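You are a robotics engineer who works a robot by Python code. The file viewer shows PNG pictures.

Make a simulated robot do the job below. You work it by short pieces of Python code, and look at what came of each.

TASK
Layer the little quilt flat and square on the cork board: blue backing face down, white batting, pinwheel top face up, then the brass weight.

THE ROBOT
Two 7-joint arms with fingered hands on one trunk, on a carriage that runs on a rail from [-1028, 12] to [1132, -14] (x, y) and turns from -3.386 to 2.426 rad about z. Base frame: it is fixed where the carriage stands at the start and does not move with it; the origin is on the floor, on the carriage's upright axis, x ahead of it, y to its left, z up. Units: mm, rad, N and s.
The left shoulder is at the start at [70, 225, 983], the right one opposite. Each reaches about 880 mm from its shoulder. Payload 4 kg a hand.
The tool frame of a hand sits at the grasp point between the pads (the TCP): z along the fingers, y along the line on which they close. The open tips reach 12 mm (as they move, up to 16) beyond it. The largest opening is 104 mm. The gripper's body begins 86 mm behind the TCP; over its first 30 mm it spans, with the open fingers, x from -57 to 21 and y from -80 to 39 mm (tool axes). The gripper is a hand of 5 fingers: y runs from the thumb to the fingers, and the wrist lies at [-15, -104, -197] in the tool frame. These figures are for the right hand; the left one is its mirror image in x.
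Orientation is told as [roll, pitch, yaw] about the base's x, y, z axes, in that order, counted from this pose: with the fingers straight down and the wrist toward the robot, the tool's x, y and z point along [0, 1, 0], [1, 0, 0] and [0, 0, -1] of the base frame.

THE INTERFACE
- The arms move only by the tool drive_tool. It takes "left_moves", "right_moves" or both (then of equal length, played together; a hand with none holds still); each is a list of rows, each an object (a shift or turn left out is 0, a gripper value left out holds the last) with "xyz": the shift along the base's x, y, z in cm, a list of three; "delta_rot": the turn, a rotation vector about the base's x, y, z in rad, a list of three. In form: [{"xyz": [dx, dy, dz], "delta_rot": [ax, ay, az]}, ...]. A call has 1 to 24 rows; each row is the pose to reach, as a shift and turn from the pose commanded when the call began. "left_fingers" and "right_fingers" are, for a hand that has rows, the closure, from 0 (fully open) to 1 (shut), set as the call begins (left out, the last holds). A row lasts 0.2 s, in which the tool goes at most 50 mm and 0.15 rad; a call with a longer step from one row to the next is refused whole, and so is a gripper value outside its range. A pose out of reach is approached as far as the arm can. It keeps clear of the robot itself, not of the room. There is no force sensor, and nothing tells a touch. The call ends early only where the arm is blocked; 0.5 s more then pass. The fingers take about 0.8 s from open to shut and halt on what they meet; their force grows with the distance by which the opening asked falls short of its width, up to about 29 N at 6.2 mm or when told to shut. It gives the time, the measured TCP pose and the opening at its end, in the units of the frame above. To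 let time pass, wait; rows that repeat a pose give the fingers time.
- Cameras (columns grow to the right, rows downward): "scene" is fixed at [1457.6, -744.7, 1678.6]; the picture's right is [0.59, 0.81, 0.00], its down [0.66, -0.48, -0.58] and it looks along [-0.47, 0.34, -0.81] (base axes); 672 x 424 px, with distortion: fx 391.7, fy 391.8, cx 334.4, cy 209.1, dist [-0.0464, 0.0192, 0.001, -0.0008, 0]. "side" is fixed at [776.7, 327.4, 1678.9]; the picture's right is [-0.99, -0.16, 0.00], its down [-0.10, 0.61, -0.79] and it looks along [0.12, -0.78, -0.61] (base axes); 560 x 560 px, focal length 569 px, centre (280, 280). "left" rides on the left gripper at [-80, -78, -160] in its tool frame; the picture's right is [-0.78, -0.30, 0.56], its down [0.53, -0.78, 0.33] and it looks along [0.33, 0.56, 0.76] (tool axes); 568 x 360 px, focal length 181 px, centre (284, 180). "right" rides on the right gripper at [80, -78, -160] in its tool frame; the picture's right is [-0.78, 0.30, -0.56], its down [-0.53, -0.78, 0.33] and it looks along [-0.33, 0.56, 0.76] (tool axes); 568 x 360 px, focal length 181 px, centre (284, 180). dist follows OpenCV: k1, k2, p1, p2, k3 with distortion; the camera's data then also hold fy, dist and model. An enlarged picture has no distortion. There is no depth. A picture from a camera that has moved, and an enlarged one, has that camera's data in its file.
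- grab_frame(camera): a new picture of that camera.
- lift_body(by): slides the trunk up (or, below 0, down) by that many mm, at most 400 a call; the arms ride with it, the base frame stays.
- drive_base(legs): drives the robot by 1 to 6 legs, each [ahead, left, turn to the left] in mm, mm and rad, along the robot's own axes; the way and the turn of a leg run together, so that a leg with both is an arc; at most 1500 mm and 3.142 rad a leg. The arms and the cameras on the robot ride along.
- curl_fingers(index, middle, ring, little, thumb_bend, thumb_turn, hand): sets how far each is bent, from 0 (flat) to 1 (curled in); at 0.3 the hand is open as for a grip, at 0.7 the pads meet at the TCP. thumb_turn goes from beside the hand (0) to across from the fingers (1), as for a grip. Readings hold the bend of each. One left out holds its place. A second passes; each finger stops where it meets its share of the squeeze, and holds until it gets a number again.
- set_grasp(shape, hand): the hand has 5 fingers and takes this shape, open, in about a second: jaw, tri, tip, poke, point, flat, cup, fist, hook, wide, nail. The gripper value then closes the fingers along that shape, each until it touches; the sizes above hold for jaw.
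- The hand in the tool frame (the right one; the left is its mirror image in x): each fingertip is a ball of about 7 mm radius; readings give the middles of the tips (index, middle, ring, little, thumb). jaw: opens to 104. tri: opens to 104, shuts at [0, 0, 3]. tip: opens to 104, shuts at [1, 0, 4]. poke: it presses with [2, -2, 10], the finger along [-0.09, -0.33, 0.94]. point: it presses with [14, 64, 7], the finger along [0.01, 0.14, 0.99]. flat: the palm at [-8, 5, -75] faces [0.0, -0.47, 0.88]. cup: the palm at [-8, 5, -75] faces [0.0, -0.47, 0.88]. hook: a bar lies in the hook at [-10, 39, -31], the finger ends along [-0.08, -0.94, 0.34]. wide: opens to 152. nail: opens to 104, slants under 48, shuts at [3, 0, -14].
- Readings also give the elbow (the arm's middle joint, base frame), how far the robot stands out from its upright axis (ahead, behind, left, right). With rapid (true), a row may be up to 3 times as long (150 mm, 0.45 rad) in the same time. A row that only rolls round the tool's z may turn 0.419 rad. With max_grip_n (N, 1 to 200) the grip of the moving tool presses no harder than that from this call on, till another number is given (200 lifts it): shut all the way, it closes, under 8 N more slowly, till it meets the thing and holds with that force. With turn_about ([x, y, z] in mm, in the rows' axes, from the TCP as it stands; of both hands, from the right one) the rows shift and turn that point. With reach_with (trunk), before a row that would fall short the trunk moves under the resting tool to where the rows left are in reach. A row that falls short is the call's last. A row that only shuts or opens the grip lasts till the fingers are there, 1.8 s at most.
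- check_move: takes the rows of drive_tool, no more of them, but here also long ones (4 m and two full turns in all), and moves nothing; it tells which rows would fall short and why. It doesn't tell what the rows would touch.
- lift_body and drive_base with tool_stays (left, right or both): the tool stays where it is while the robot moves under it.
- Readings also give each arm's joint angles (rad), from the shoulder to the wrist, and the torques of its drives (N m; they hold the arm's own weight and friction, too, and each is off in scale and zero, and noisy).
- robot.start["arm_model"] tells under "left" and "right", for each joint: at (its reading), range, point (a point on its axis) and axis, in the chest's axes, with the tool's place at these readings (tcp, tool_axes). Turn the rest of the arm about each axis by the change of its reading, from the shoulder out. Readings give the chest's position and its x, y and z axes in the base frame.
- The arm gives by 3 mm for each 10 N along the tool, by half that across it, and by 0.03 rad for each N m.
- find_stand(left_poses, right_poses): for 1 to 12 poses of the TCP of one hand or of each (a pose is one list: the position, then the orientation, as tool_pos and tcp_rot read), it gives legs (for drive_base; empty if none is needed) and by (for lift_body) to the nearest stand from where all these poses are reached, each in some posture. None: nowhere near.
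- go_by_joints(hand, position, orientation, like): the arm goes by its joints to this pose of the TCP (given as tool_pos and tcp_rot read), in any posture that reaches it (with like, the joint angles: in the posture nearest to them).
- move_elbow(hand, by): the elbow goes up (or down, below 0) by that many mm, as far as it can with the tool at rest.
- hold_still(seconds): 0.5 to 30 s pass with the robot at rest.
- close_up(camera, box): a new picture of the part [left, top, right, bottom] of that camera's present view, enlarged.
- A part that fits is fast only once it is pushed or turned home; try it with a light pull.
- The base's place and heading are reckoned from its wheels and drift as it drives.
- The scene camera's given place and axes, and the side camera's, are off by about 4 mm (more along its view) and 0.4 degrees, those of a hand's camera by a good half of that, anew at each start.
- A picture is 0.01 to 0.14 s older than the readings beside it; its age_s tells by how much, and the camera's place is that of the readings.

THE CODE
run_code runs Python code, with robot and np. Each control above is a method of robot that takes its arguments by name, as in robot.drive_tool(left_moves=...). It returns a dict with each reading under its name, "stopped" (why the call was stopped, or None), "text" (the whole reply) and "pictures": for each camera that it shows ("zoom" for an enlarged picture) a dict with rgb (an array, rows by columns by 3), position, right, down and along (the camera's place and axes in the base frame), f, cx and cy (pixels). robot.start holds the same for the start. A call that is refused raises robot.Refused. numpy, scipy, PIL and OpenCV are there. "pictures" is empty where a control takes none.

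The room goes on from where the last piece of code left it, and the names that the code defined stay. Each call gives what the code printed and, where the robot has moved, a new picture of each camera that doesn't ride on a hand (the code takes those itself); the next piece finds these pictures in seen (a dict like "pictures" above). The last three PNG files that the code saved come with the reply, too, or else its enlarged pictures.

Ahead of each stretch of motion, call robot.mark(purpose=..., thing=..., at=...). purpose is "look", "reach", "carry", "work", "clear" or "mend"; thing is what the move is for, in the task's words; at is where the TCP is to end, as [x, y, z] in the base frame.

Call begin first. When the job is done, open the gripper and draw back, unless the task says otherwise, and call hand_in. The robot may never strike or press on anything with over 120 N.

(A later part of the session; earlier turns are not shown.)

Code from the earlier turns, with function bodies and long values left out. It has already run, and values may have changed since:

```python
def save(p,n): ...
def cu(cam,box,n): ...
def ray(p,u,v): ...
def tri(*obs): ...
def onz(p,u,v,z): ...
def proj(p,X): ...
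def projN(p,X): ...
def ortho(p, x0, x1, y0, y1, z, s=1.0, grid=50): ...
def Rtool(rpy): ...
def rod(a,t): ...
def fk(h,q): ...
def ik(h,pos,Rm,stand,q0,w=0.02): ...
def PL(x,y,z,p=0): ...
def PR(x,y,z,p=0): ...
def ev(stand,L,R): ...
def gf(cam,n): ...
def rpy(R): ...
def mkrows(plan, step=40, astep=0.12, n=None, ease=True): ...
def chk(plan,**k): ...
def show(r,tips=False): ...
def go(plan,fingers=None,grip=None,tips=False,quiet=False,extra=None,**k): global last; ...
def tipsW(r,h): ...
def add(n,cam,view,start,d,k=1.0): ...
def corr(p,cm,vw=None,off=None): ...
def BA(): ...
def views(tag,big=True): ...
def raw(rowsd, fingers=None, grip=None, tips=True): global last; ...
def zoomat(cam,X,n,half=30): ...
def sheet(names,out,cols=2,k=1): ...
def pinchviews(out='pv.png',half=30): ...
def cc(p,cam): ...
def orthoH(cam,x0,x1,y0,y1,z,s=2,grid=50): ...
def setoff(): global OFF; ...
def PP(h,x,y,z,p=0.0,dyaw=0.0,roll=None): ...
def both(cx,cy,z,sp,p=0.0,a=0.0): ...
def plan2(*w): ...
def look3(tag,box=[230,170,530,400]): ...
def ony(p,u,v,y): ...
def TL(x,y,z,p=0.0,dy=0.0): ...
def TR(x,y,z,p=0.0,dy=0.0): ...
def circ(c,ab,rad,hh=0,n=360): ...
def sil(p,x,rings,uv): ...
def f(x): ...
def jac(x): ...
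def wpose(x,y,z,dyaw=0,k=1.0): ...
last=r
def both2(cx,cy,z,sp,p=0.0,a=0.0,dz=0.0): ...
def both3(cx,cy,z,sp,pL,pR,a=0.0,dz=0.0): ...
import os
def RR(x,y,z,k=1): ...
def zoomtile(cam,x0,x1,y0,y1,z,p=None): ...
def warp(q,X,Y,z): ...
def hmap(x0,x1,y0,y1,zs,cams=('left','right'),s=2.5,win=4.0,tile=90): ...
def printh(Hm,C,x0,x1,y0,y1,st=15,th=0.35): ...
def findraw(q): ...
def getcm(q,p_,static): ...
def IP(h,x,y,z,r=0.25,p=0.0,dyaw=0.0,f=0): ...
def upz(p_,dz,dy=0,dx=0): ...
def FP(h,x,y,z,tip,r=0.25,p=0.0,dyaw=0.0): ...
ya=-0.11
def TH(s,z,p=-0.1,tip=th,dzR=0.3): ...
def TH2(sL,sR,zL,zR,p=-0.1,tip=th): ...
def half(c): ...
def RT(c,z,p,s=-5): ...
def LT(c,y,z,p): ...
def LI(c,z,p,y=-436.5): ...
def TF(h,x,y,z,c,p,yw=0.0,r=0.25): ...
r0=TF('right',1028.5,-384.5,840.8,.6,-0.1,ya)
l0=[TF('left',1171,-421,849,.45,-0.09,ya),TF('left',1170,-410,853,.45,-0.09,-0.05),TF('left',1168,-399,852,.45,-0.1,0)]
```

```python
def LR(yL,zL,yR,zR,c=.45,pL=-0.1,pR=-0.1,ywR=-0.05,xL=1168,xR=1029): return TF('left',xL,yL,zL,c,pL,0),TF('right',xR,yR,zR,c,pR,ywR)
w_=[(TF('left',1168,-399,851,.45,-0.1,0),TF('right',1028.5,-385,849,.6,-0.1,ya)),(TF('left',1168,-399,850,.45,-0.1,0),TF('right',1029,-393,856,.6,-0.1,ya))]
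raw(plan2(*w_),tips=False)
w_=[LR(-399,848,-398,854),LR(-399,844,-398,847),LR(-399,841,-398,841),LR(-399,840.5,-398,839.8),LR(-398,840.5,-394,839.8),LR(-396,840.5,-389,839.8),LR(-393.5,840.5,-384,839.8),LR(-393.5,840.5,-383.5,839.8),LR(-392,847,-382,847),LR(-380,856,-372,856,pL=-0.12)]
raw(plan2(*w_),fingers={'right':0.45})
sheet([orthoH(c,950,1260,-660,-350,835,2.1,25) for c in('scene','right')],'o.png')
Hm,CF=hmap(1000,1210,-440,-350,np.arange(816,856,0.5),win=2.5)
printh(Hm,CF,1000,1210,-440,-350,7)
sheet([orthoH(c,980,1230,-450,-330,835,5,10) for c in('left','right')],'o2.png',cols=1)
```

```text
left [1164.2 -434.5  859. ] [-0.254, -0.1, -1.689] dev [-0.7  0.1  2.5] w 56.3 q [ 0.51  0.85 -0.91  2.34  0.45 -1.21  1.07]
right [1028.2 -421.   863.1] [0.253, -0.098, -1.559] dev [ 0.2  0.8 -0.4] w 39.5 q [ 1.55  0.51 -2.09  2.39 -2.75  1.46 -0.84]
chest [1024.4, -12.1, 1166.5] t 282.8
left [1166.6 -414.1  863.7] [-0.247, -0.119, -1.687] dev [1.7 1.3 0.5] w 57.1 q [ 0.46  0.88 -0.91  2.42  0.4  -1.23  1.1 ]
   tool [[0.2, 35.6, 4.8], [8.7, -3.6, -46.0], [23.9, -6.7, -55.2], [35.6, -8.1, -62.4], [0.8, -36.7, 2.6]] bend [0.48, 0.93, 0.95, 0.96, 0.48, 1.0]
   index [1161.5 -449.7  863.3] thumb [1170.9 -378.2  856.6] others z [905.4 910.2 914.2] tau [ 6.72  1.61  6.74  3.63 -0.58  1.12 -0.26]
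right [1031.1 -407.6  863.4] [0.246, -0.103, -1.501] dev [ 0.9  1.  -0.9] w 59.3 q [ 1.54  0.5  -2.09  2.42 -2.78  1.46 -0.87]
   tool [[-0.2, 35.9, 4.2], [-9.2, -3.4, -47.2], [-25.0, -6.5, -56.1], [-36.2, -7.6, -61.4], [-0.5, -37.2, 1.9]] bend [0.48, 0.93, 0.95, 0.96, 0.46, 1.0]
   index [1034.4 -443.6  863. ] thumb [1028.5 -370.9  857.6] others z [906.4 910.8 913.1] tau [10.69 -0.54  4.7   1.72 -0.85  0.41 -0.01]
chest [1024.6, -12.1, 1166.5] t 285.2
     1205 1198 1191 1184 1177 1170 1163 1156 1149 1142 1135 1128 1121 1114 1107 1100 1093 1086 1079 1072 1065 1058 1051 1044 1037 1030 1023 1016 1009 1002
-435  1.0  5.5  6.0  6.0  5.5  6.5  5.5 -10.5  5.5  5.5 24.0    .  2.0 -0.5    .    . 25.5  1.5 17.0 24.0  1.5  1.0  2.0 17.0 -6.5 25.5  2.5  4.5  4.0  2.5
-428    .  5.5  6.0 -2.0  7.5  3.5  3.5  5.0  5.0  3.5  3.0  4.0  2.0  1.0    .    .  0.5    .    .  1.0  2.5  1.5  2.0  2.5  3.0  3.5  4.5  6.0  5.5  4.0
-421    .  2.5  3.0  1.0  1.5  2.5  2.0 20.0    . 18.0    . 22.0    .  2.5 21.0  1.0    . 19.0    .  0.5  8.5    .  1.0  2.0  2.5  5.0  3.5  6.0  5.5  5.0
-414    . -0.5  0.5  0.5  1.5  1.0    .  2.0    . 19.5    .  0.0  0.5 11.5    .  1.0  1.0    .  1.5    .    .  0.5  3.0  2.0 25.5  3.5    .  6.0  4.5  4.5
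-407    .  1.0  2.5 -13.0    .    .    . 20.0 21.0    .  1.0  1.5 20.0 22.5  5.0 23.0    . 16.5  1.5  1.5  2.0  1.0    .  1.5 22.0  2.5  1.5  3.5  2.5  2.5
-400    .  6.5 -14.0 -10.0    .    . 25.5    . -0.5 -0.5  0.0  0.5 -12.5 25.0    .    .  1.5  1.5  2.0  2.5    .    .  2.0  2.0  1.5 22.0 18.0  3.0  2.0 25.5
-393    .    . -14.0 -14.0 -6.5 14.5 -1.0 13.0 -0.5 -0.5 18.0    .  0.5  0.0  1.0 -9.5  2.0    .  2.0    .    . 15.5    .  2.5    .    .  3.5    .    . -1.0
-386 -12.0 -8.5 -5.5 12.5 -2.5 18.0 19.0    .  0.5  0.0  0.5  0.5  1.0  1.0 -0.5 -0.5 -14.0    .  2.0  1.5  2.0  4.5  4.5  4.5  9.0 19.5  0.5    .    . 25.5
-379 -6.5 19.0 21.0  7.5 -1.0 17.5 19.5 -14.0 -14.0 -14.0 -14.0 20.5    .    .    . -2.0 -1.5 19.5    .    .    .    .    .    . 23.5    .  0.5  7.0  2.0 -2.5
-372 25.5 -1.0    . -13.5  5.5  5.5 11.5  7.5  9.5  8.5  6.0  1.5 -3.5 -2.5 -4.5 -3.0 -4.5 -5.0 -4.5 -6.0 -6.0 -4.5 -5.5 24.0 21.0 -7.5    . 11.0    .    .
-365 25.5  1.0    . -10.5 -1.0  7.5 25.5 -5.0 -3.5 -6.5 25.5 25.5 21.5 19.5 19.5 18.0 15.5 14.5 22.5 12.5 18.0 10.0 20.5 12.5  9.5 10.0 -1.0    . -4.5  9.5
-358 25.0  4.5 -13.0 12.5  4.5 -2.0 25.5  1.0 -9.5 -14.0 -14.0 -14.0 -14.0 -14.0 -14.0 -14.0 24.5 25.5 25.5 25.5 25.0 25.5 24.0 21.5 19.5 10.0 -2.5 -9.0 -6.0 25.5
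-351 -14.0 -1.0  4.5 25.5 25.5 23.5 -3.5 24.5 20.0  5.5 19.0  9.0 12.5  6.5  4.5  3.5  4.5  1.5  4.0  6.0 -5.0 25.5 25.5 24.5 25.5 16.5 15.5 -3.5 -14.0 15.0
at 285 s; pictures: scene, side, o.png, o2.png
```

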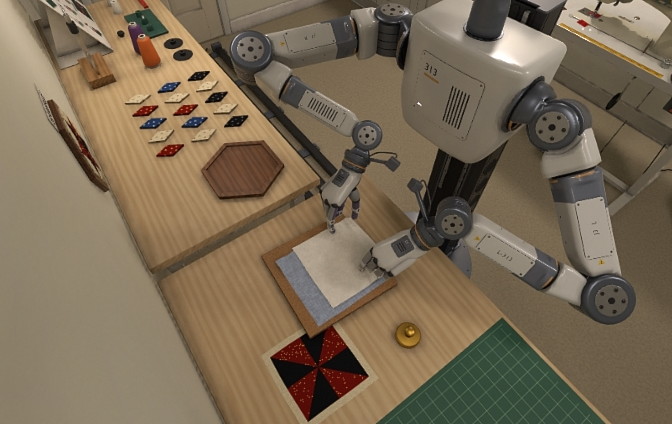

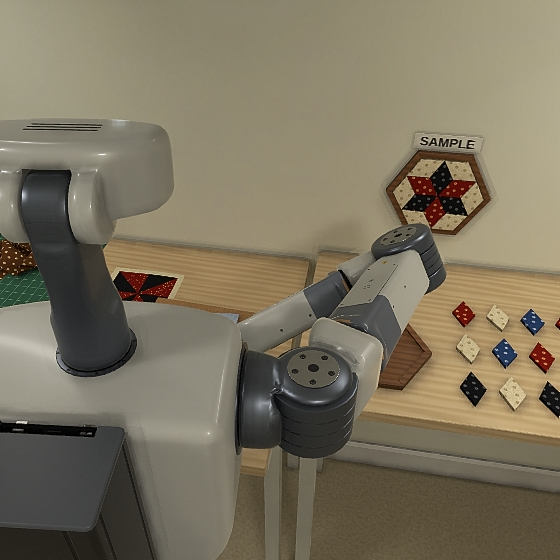

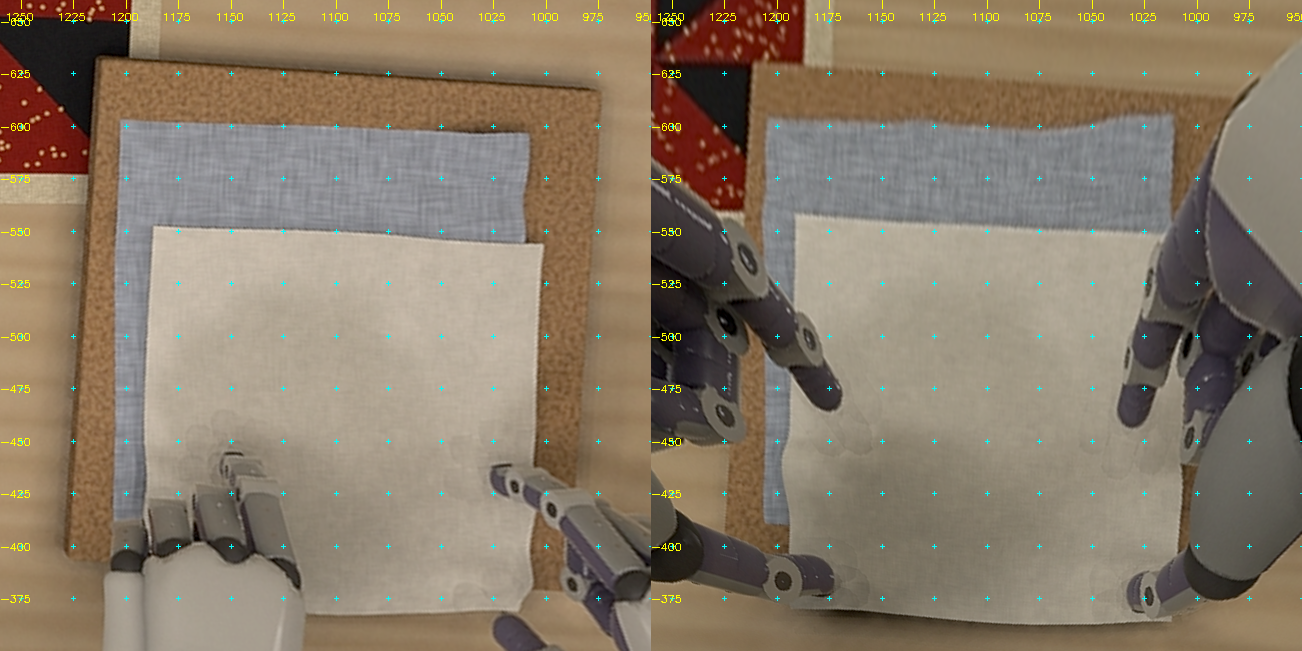

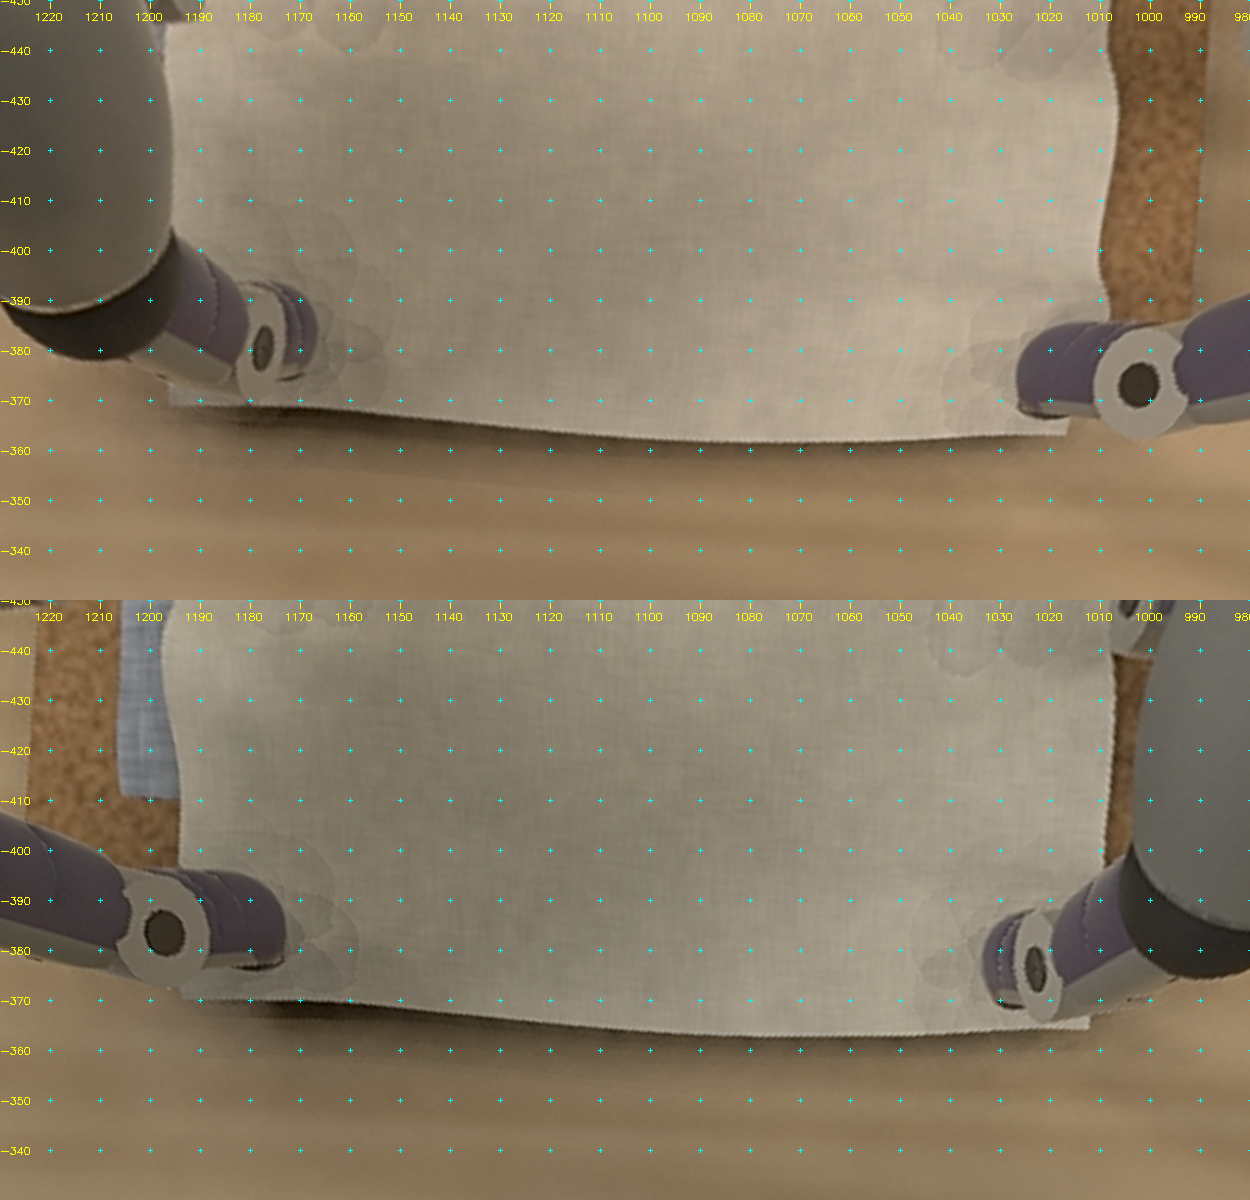

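```python
print([j['range'] for j in robot.start['arm_model']['right']['joints']] if 'joints' in robot.start['arm_model']['right'] else robot.start['arm_model']['right'])
for c_,p_ in((0.18,-0.16),(0.45,-0.22),(0.6,-0.3)):
    pl={'left':[TF('left',1172,-358,850,c_,p_),TF('left',1172,-357,829.5,c_,p_)],'right':[TF('right',1033,-353,850,c_,p_,-0.05),TF('right',1033,-352,829.5,c_,p_,-0.05)]}
    print(c_,p_);c=chk(pl,step=12)
```

```text
{'at': [1.17373, 1.12766, -0.51854, 1.95058, -1.90799, 1.7565, -2.56912], 'range': [[-1.15192, 2.96706], [-0.40143, 2.56563], [-2.56563, 2.56563], [0.03491, 2.51327], [-2.86234, 2.86234], [-2.00713, 2.00713], [-3.00197, 3.00197]], 'point': [[70.0, -155.0, 0.0], [70.0, -225.0, 0.0], [110.3, -317.2, -16.9], [219.4, -527.9, -43.8], [288.5, -488.6, 23.7], [407.9, -372.8, 164.0], [441.0, -372.8, 120.1]], 'axis': [[0.0, -1.0, 0.0], [-0.3867, 0.0, -0.9222], [0.3955, -0.9034, -0.1659], [-0.5319, -0.3725, 0.7604], [0.5488, 0.5323, 0.6446], [-0.4326, 0.8406, -0.3258], [0.6018, 0.0001, -0.7987]], 'slides': [False, False, False, False, False, False, False], 'tcp': [512.4, -357.8, -33.2], 'tool_axes': [[0.0, 1.0, 0.0001], [1.0, 0.0, -0.0001], [-0.0001, 0.0001, -1.0]]}
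0.18 -0.16
4 rows: every row is in reach
left fingertips at the last pose, as now bent (base frame): [[1162.0, -440.0, 843.0], [1188.0, -398.0, 883.0], [1205.0, -396.0, 887.0], [1219.0, -396.0, 890.0], [1171.0, -370.0, 832.0]]
right fingertips at the last pose, as now bent (base frame): [[1039.0, -438.0, 843.0], [1014.0, -392.0, 883.0], [996.0, -390.0, 887.0], [984.0, -389.0, 890.0], [1034.0, -365.0, 832.0]]
0.45 -0.22
5 rows: every row is in reach
left fingertips at the last pose, as now bent (base frame): [[1163.0, -426.0, 845.0], [1190.0, -381.0, 882.0], [1207.0, -379.0, 885.0], [1221.0, -378.0, 889.0], [1172.0, -356.0, 830.0]]
right fingertips at the last pose, as now bent (base frame): [[1038.0, -423.0, 845.0], [1013.0, -375.0, 882.0], [995.0, -372.0, 886.0], [983.0, -372.0, 889.0], [1033.0, -352.0, 830.0]]
0.6 -0.3
6 rows: left hand would fall short: row 3, 4 (row 3: joint 4 at its end (1 is at the shoulder); short by 6.0 mm and 0.035 rad; another posture of the arm reaches the last pose; with reach_with the robot looks for a place from which the rows are in reach)
left fingertips at the last pose, as now bent (base frame): [[1165.0, -417.0, 848.0], [1192.0, -370.0, 882.0], [1209.0, -367.0, 884.0], [1222.0, -366.0, 888.0], [1173.0, -348.0, 827.0]]
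right fingertips at the last pose, as now bent (base frame): [[1037.0, -414.0, 848.0], [1012.0, -363.0, 882.0], [994.0, -360.0, 885.0], [982.0, -359.0, 888.0], [1032.0, -344.0, 828.0]]
at 285 s; pictures: scene, side
```

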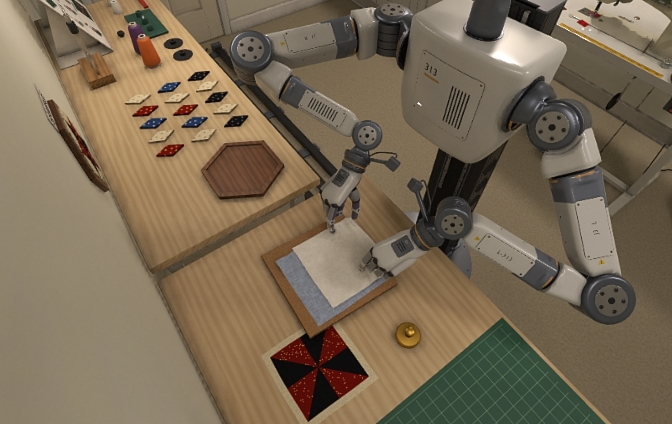

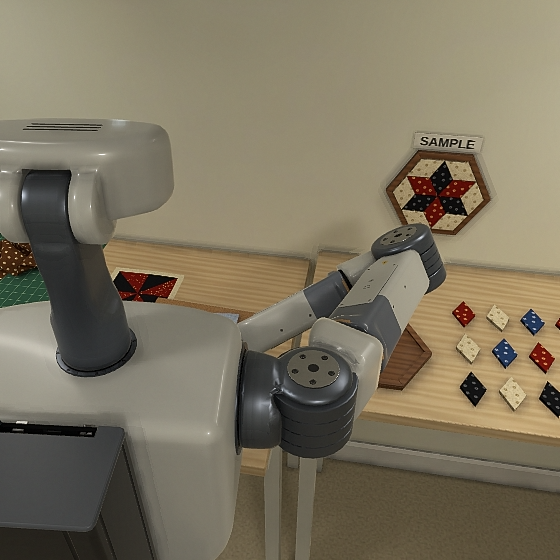

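```python
robot.mark(purpose='reach',thing='white batting',at=[1169,-400,840])
def SC(yL,zL,yR,zR,pL=-0.22,pR=-0.22,c=.45): return TF('left',1172,yL,zL,c,pL),TF('right',1033,yR,zR,c,pR,-0.05)
w_=[SC(-364,853,-358,853,-0.18,-0.17),SC(-357,843,-351.5,843),SC(-356,833,-351,833),SC(-357,829.3,-352,829.3),SC(-361,829.3,-355,829.3),SC(-365,829.3,-358,829.3)]
raw(plan2(*w_))
def thumbviews(out='pv.png',half=22,f=4):
    ns=[]
    for cam in('left','right'):
        for h in('left','right'):
            X=np.array(last[h+'_tool_pos'])+Rtool(last[h+'_tcp_rot'])@np.array(last[h+'_fingertips'][f]);n='t_'+cam[0]+h[0]
            zoomat(cam,X+[0,-6,0],n,half);os.remove(n+'.png');ns.append(n)
    sheet(ns,out,k=1.3)
thumbviews(half=28)
```

```text
left [1168.8 -396.8  839.9] [-0.254, -0.22, -1.687] dev [-0.2  2.7 -0.1] w 57.1 q [ 0.31  0.94 -0.94  2.44  0.14 -1.06  1.18]
   tool [[0.2, 35.6, 4.8], [8.7, -3.6, -46.0], [23.9, -6.7, -55.2], [35.6, -8.1, -62.4], [0.8, -36.7, 2.6]] bend [0.48, 0.93, 0.95, 0.96, 0.48, 1.0]
   index [1163.6 -432.2  843.1] thumb [1173.  -361.8  829.2] others z [880.4 884.7 888.3] tau [ 4.88  2.35  6.31  4.19 -0.79  1.08 -0.26]
right [1033.9 -391.7  840.9] [0.251, -0.216, -1.496] dev [-0.2  1.9 -0.9] w 58.9 q [ 1.79  0.08 -2.51  2.42 -2.86  1.51 -0.3 ]
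   tool [[-0.2, 35.9, 4.2], [-9.2, -3.4, -47.2], [-25.0, -6.5, -56.1], [-36.2, -7.6, -61.4], [-0.5, -37.2, 1.9]] bend [0.48, 0.93, 0.95, 0.96, 0.47, 1.0]
   index [1037.4 -427.5  844.6] thumb [1031.2 -355.9  831. ] others z [882.6 886.5 888.6] tau [11.14  0.77  2.33  1.   -0.35  0.73 -0.11]
chest [1024.4, -12.3, 1167.5] t 286.8
at 287 s; pictures: scene, side, pv.png
```

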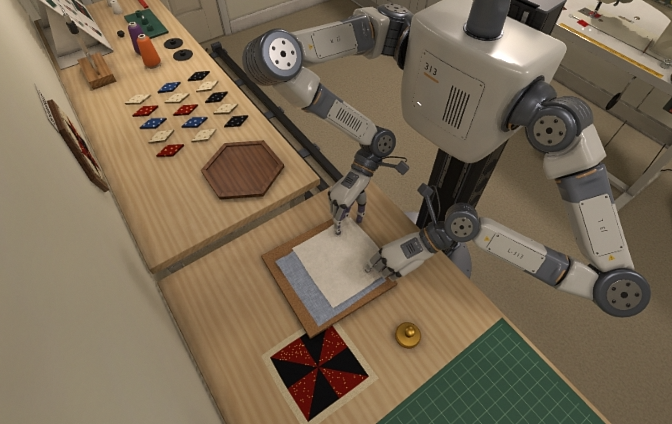

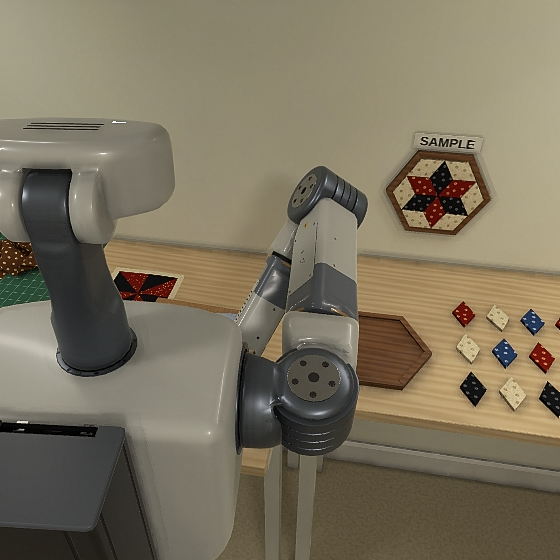

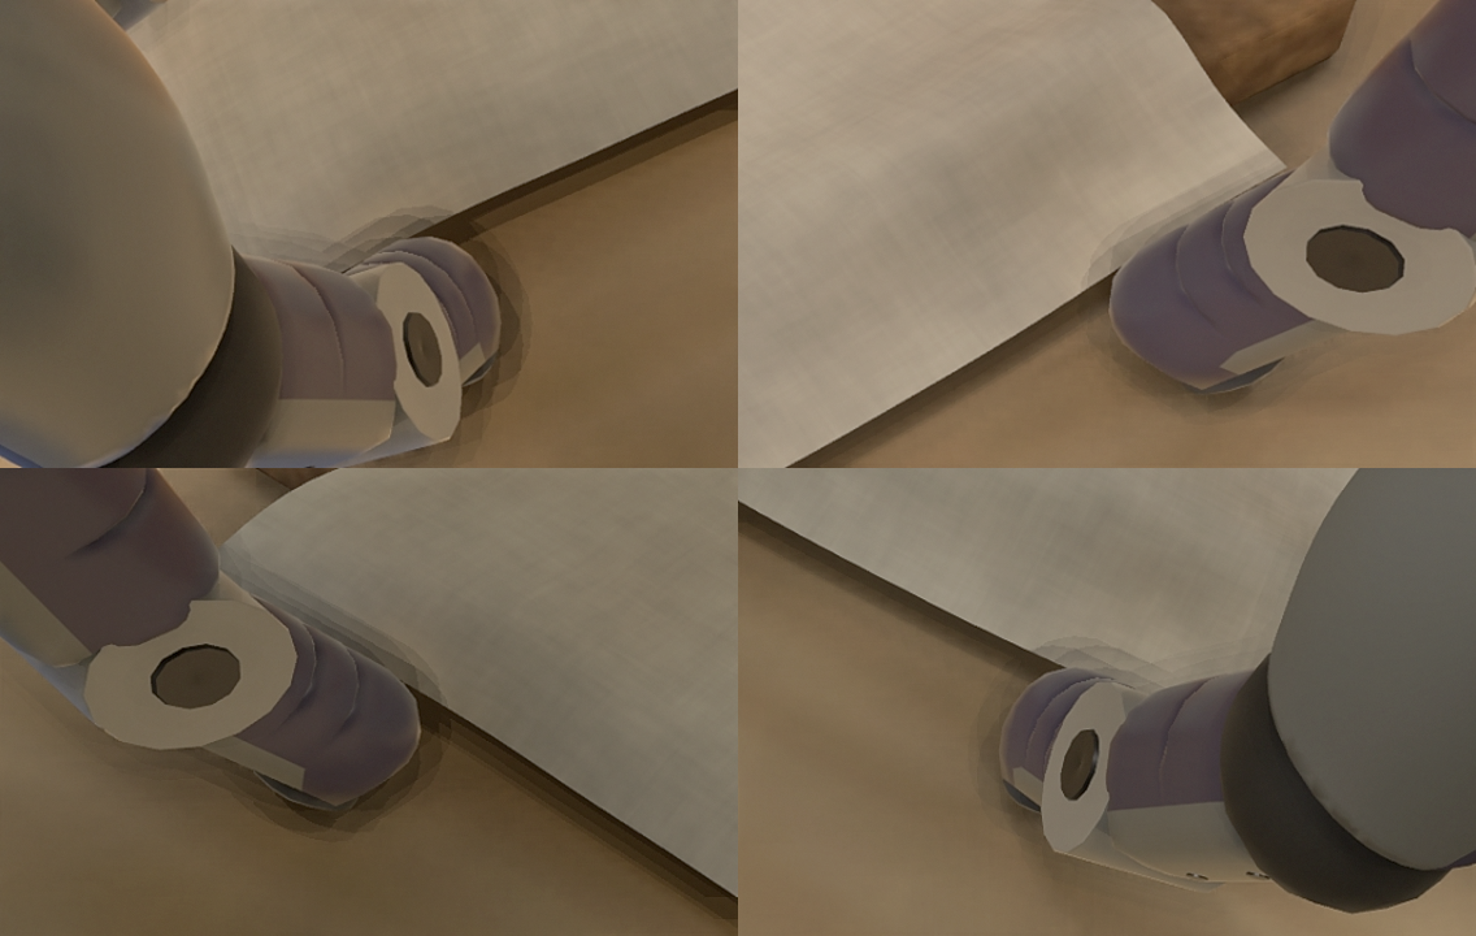

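```python
w_=[SC(-368.5,830,-360.5,829.3),SC(-371,832.5,-362.5,832),SC(-373.5,836.5,-364.5,836,-0.2,-0.2),SC(-376,841,-367,841,-0.18,-0.18),SC(-379,845,-370.5,845,-0.15,-0.15)]
raw(plan2(*w_))
thumbviews(half=34)
```

```text
left [1167.5 -413.5  853.4] [-0.252, -0.153, -1.691] dev [-1.4  0.7  0.2] w 57.0 q [ 0.43  0.91 -0.93  2.41  0.32 -1.15  1.13]
   tool [[0.2, 35.6, 4.8], [8.7, -3.6, -46.0], [23.9, -6.7, -55.2], [35.6, -8.1, -62.4], [0.8, -36.7, 2.6]] bend [0.48, 0.93, 0.95, 0.96, 0.48, 1.0]
   index [1162.2 -449.   854.2] thumb [1171.9 -377.9  845.1] others z [894.7 899.3 903.1] tau [ 5.54  2.04  6.72  4.09 -0.77  1.07 -0.2 ]
right [1035.3 -406.8  852.3] [0.249, -0.147, -1.497] dev [ 1.2 -0.1 -2.7] w 58.2 q [ 1.81  0.23 -2.42  2.4  -2.8   1.38 -0.46]
   tool [[-0.2, 35.9, 4.2], [-9.2, -3.4, -47.2], [-25.0, -6.5, -56.1], [-36.2, -7.6, -61.4], [0.1, -35.9, 2.6]] bend [0.48, 0.93, 0.95, 0.96, 0.47, 1.0]
   index [1038.8 -442.8  853.5] thumb [1033.4 -371.7  844.6] others z [894.8 899.  901.2] tau [12.11  0.63  3.29  1.3  -0.75  0.87  0.05]
chest [1026.0, -13.2, 1168.8] t 288.3
at 288 s; pictures: scene, side, pv.png
```

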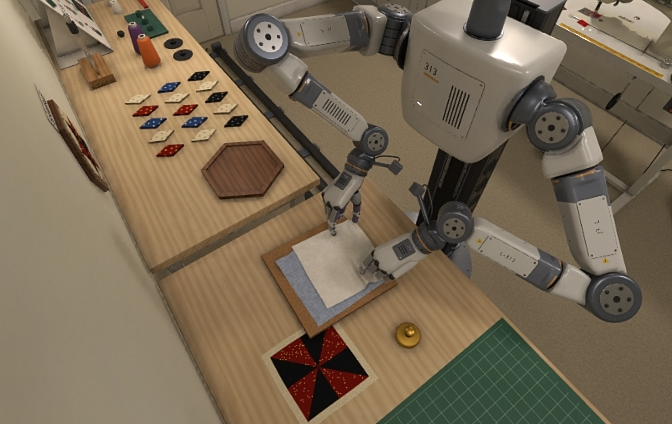

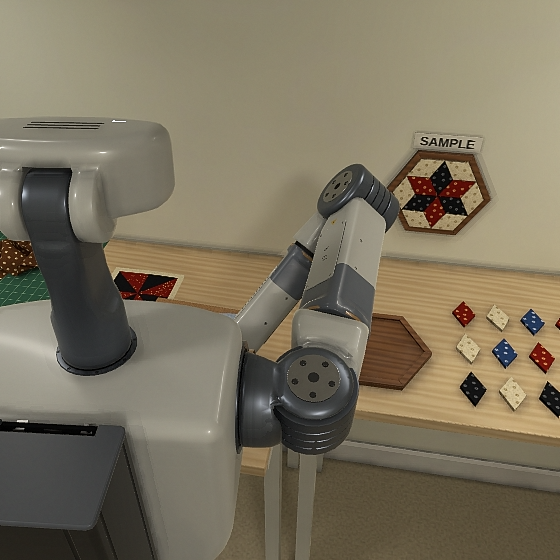

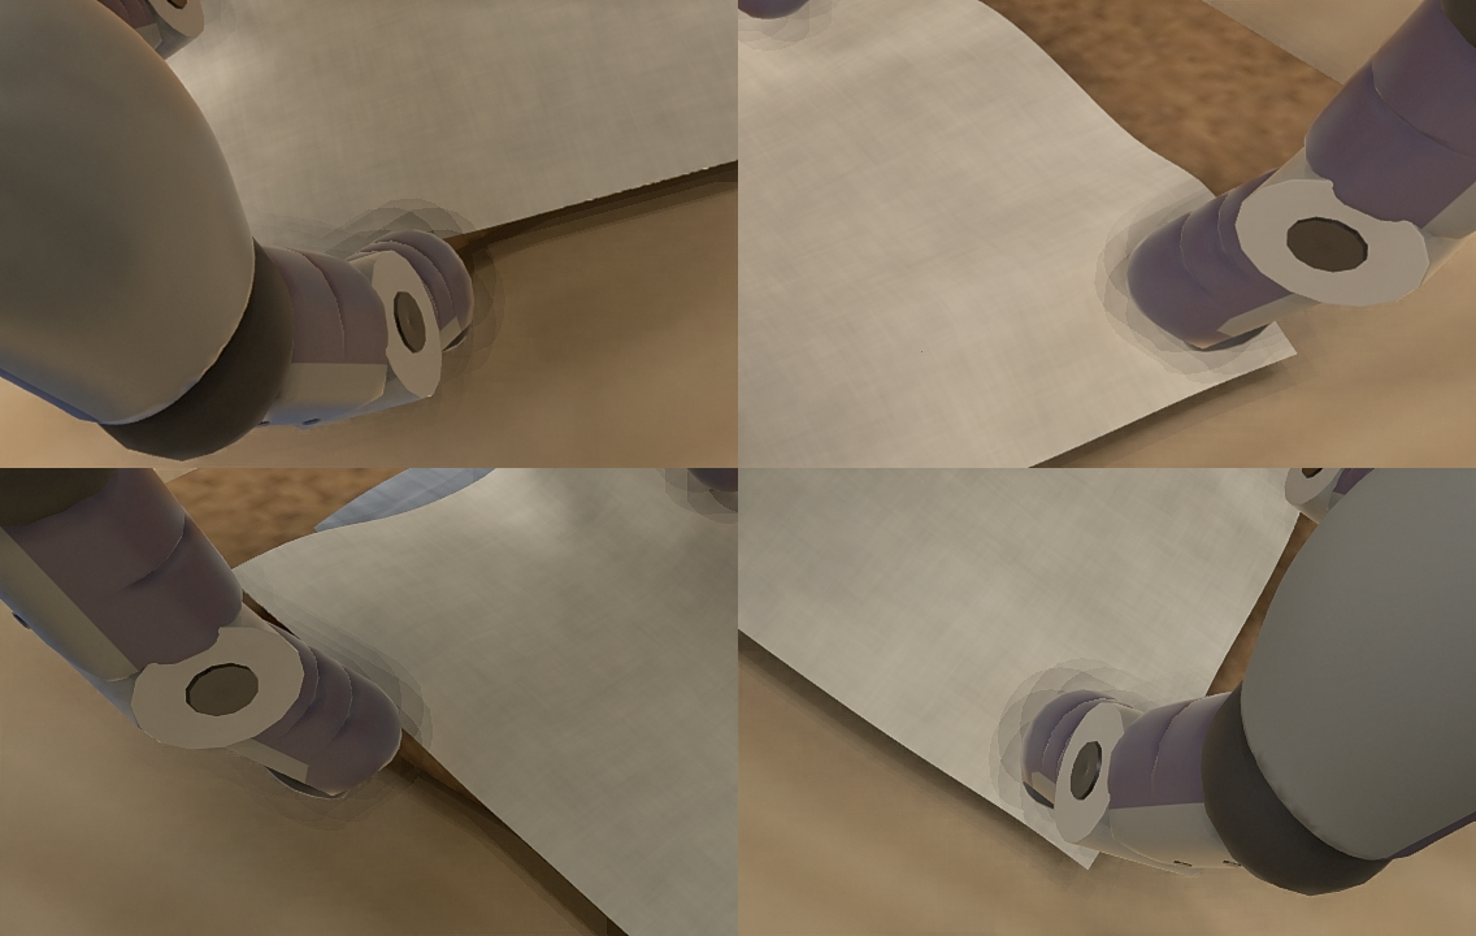

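```python
Hm,CF=hmap(1000,1210,-480,-355,np.arange(822,866,0.5),win=3.0,tile=70)
printh(Hm,CF,1000,1210,-480,-355,7,th=0.45)
sheet([orthoH(c,980,1230,-480,-340,838,5,10) for c in('left','right')],'o2.png',cols=1)
sheet([orthoH('scene',980,1230,-620,-340,835,3,25)],'o.png',cols=1)
```

```text
1205 1198 1191 1184 1177 1170 1163 1156 1149 1142 1135 1128 1121 1114 1107 1100 1093 1086 1079 1072 1065 1058 1051 1044 1037 1030 1023 1016 1009 1002
-475    .    .    .    .    .    .    .    .    .    .    .    .    .    .    .    .    .    .    . -7.0    .    .    .    .    .    . 13.5    .    .    .
-468    .    .    .    .    .  6.0    .    .    .    .    .    .    .    .  7.0    .    .    .    .    .    .    .    . -8.0    .    .    .    .    .    .
-461    .    .    . 16.0    .  7.5    .    .    .    .    .    .    .    .    .    .    .    . 33.0    .    .    .    .    .    .    .    .    .    . 30.5
-454    .    .    .    .  7.5    .    . 33.0 34.5    .    .    .    .    .    .    .    .    .    .    .    .    .    .    .    .    .    .    .    . -0.5
-447    .    . 22.5    .    .    . 29.0 27.0    .    .    .    .    .    .    .    .    .    .    .    .    .    . 27.5 27.5    .    .    . 23.5  2.5  2.0
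-440    .    . 22.5 35.5    . 30.0 31.5    .    . 33.0    .    .    .    .    .    .    .    .    .    .    .    . 27.0 26.5 26.5 31.0 23.0 22.5    .  3.5
-433    .  7.5  8.5 35.5 11.0 22.0 34.0 31.5    . 35.5    .    .    .    .    .    .    .    .    .    .    .    . 28.5    .    .    . 19.5 18.0    .    .
-426    .  9.5 11.0 12.5 26.0 28.5    .    .    . 30.0    .    .    .    .    .    .    .    .    .    .    .    .    .    .    .    . 21.0    .    .    .
-419    .    . 13.5 15.0 24.5 29.5    .    .    .    .    .    .    .    .    .    .    .    .    .    .    .    .    . 25.0    .    . 17.5 15.0 31.5    .
-412    .    . 27.0 16.5 29.5    . 15.0    .    . 32.0    .    .    .    .    .    .    .    .    .    .    .    .    .    .    .    . 14.0 14.0    .    .
-405    .    . 29.0 30.0 32.0    . 15.5    .    .    .    .    .    .    .    .    .    .    .    .    .    .    .    .    . 31.5    . 13.0 13.0    .    .
-398    .    .    . 23.5 -5.5    .    .    .    .  4.0    .    .    .    .    .    .    .    .    .    .    .    .    .    .    .    . 12.0 12.0    .    .
-391    .    .    . 27.5    .    .    .    .    .    .    .    .    .    .    .    .    .    .    .    .    .    .    .    .    . -7.5 12.0 12.0    .    .
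-384    .    .    .    .    .    .    . 29.5    . 34.5    .    .    .    .    .    .    .    .    .    .    .    .    .    .    .  7.5 13.5    .    .    .
-377    .    .    .    .    .    . 12.5 30.0 31.5 35.0 25.0    .    .    .    .    .    .    .    .    .    .    .    . 16.0 14.0    .    .    .    .    .
-370    .    .    .    . -8.0    .  5.0 35.5 35.5 35.5 35.5 35.5 33.0 26.5    .    .    .    .    .    .    . 31.0    . 16.5 16.0    .    .    .    . 12.0
-363    . -7.0 -4.5  6.5    .    .    .    . 26.5 16.5 35.5 35.5 35.5 35.5 35.5    .    .    .    .    .    .    .    . 17.5 34.0    .    .    .  7.0    .
-356  7.5    .  4.0  2.0 17.5 -8.0 -8.0 24.0 -8.0 35.5 35.5 35.5 35.5 -8.0 -8.0    .    .    .    .    .    .    .    .    .    .    .    .    .  9.0  6.0
at 288 s; pictures: o2.png, o.png
```

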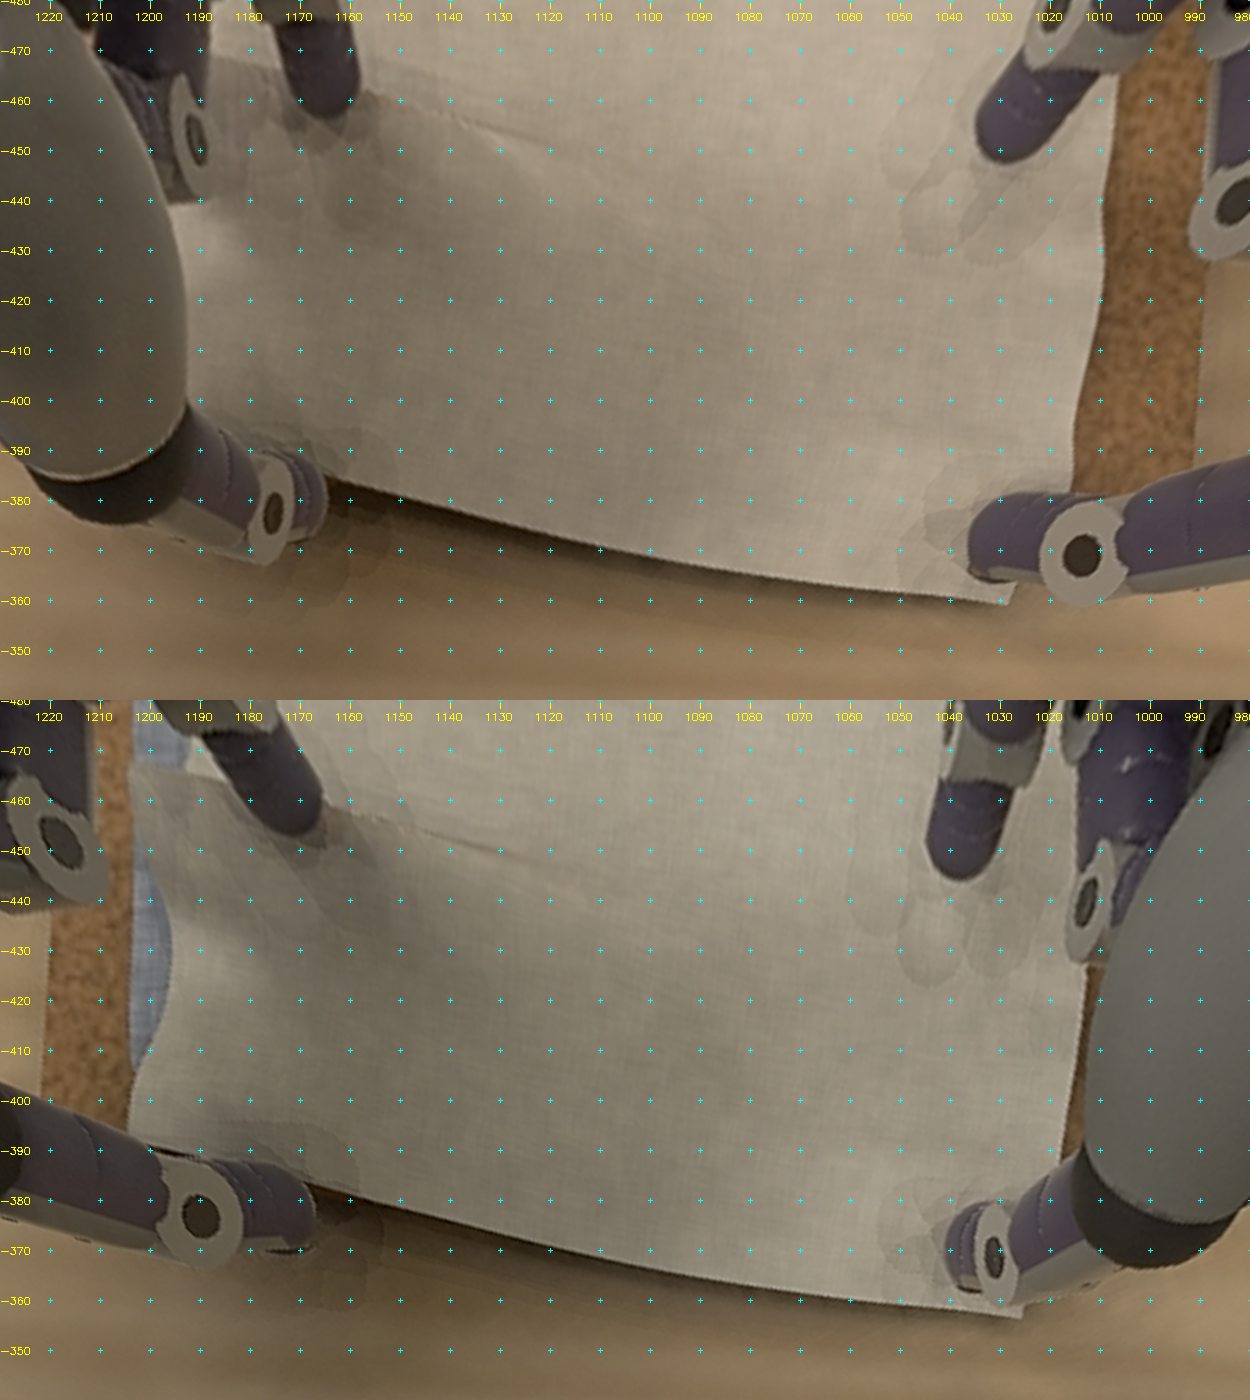

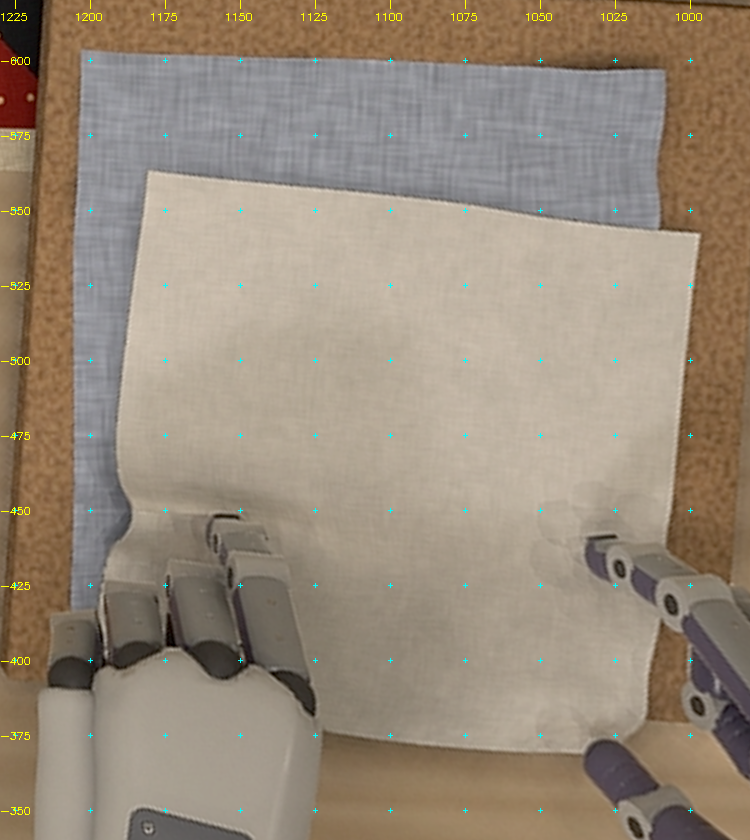

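```python
robot.mark(purpose='reach',thing='white batting',at=[1000,-498,850])
def IX(h,x,y,z,c,p,yw=0.0,r=0.25): return FP(h,x,y,z,[0,half(c),4.2],r,p,yw)
pl={'right':[TF('right',1033,-371,857,.45,-0.12,-0.05),IX('right',1015,-500,872,.45,0.0,-0.08),IX('right',1003.5,-533,858,.45,0.08,-0.1),IX('right',1003.5,-534,848,.45,0.08,-0.1)]}
c=chk(pl,step=18)
if 'every row is in reach' in c['text']:
    go(pl,step=18,tips=True)
    sheet([orthoH(c,960,1060,-610,-490,834,5,10) for c in('scene','right','left')],'o.png',cols=3)
```

```text
9 rows: every row is in reach
right fingertips at the last pose, as now bent (base frame): [[1003.0, -535.0, 849.0], [981.0, -499.0, 899.0], [963.0, -497.0, 904.0], [951.0, -496.0, 907.0], [1001.0, -463.0, 855.0]]
left [1167.7 -414.   853.4] [-0.252, -0.153, -1.691] dev [-1.2  0.2  0.2] w 57.0 q [ 0.43  0.91 -0.93  2.41  0.32 -1.15  1.13]
   tool [[0.2, 35.6, 4.8], [8.7, -3.6, -46.0], [23.9, -6.7, -55.2], [35.6, -8.1, -62.4], [0.8, -36.7, 2.6]] bend [0.48, 0.93, 0.95, 0.96, 0.48, 1.0]
   index [1162.4 -449.5  854.2] thumb [1172.1 -378.4  845.1] others z [894.7 899.3 903.1] tau [ 5.68  1.96  6.75  3.97 -0.64  1.08 -0.21]
right [1003.2 -500.   856. ] [0.249, 0.077, -1.55] dev [ 1.9 -0.3 -0.4] w 58.2 q [ 1.75  0.6  -2.18  2.14 -2.44  0.99 -1.06]
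   tool [[-0.2, 35.9, 4.2], [-9.2, -3.4, -47.2], [-25.0, -6.5, -56.1], [-36.2, -7.6, -61.4], [0.1, -35.9, 2.6]] bend [0.48, 0.93, 0.95, 0.96, 0.47, 1.0]
   index [1004.8 -535.5  849.1] thumb [1003.2 -464.   856.3] others z [899.6 904.6 907. ] tau [12.34 -0.03  5.11  0.48 -0.75  0.32  0.05]
chest [1026.3, -13.0, 1168.3] t 290.5
at 291 s; pictures: scene, side, o.png
```

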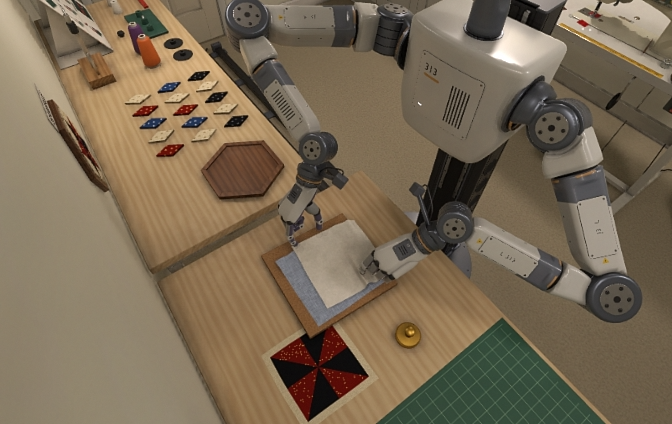

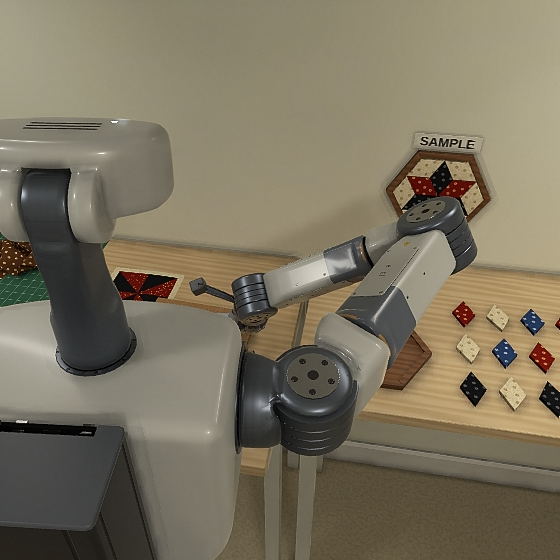

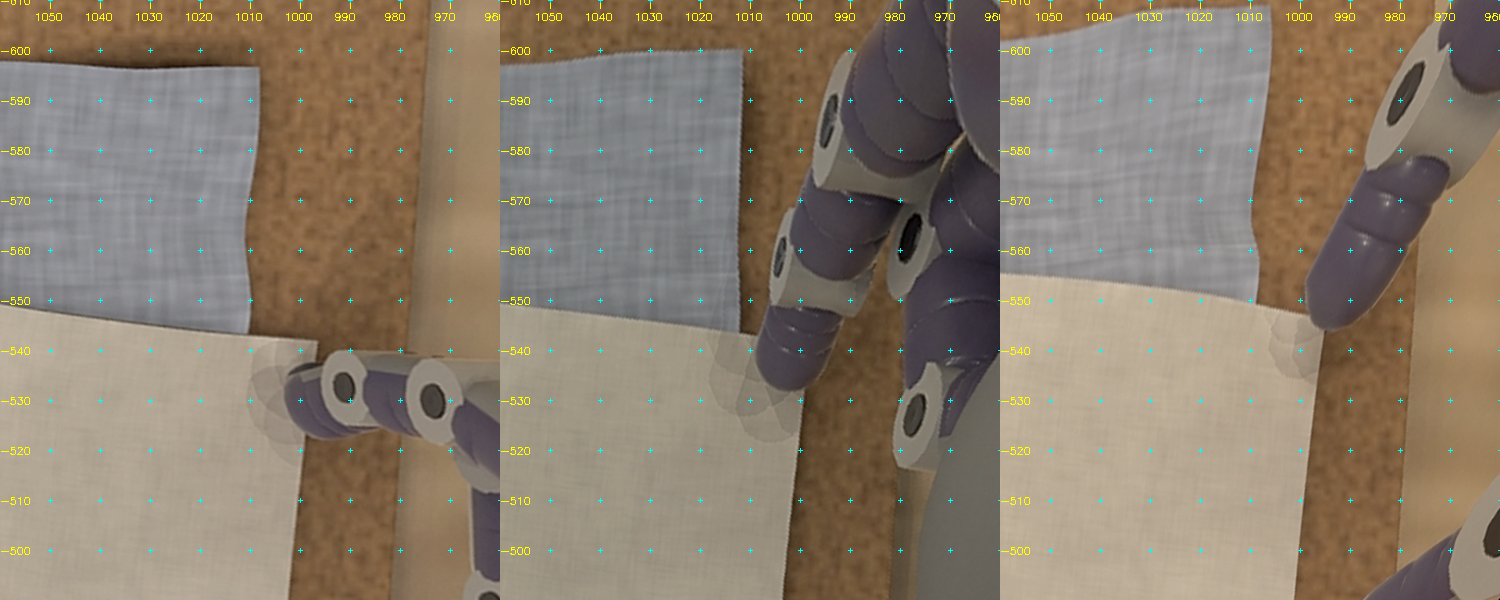

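```python
robot.mark(purpose='work',thing='white batting',at=[1003,-527,848])
def RI(x,y,z): return IX('right',x,y,z,.45,0.08,-0.1)
def LP(x,y,p,z=844.5): return TF('left',x,y,z,.45,p)
rows={'right':[RI(1001.7,-534,843),RI(1001.7,-534,840),RI(1001.7,-534,839.7),RI(1002.5,-539,839.7),RI(1003.2,-545,839.7),RI(1003.8,-551,839.7),RI(1004,-557,839.7),RI(1004,-562,839.7)],
      'left':[LP(1172,-379,-0.15,845)]*3+[LP(1172,-379.5,-0.13),LP(1172.3,-380.5,-0.11),LP(1172.6,-382,-0.09),LP(1173,-385,-0.08),LP(1173.5,-388,-0.07)]}
raw(rows)
sheet([orthoH(c,950,1260,-660,-340,835,2.1,25) for c in('scene','left')],'o.png')
zoomat('left',[1172,-400,840],'t1',40);zoomat('left',[1004,-560,835],'t2',25);sheet(['t1','t2'],'pv.png',k=1.3);os.remove('t1.png');os.remove('t2.png')
```

```text
left [1169.7 -423.1  850. ] [-0.249, -0.07, -1.688] dev [-0.6  0.7  0.1] w 57.0 q [ 0.5   0.88 -0.93  2.36  0.46 -1.2   1.08]
   tool [[0.2, 35.6, 4.8], [8.7, -3.6, -46.0], [23.9, -6.7, -55.2], [35.6, -8.1, -62.4], [0.8, -36.7, 2.6]] bend [0.48, 0.93, 0.95, 0.96, 0.48, 1.0]
   index [1164.5 -458.6  847.8] thumb [1174.1 -386.9  844.7] others z [892.1 897.  901. ] tau [ 6.98  1.67  6.84  3.82 -0.67  0.98 -0.21]
right [1002.7 -527.7  846.8] [0.251, 0.077, -1.551] dev [ 0.9  0.  -1.3] w 57.2 q [ 1.73  0.59 -2.18  2.04 -2.42  0.92 -1.11]
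   tool [[0.2, 35.9, 3.8], [-9.2, -3.4, -47.2], [-25.0, -6.5, -56.1], [-36.2, -7.6, -61.4], [0.1, -35.9, 2.6]] bend [0.48, 0.93, 0.95, 0.96, 0.47, 1.0]
   index [1004.5 -563.2  840.4] thumb [1002.7 -491.7  847.1] others z [890.4 895.3 897.7] tau [12.46 -0.32  5.25 -0.25 -0.65  0.2   0.02]
chest [1025.9, -13.0, 1168.3] t 292.6
at 293 s; pictures: scene, side, o.png, pv.png
```

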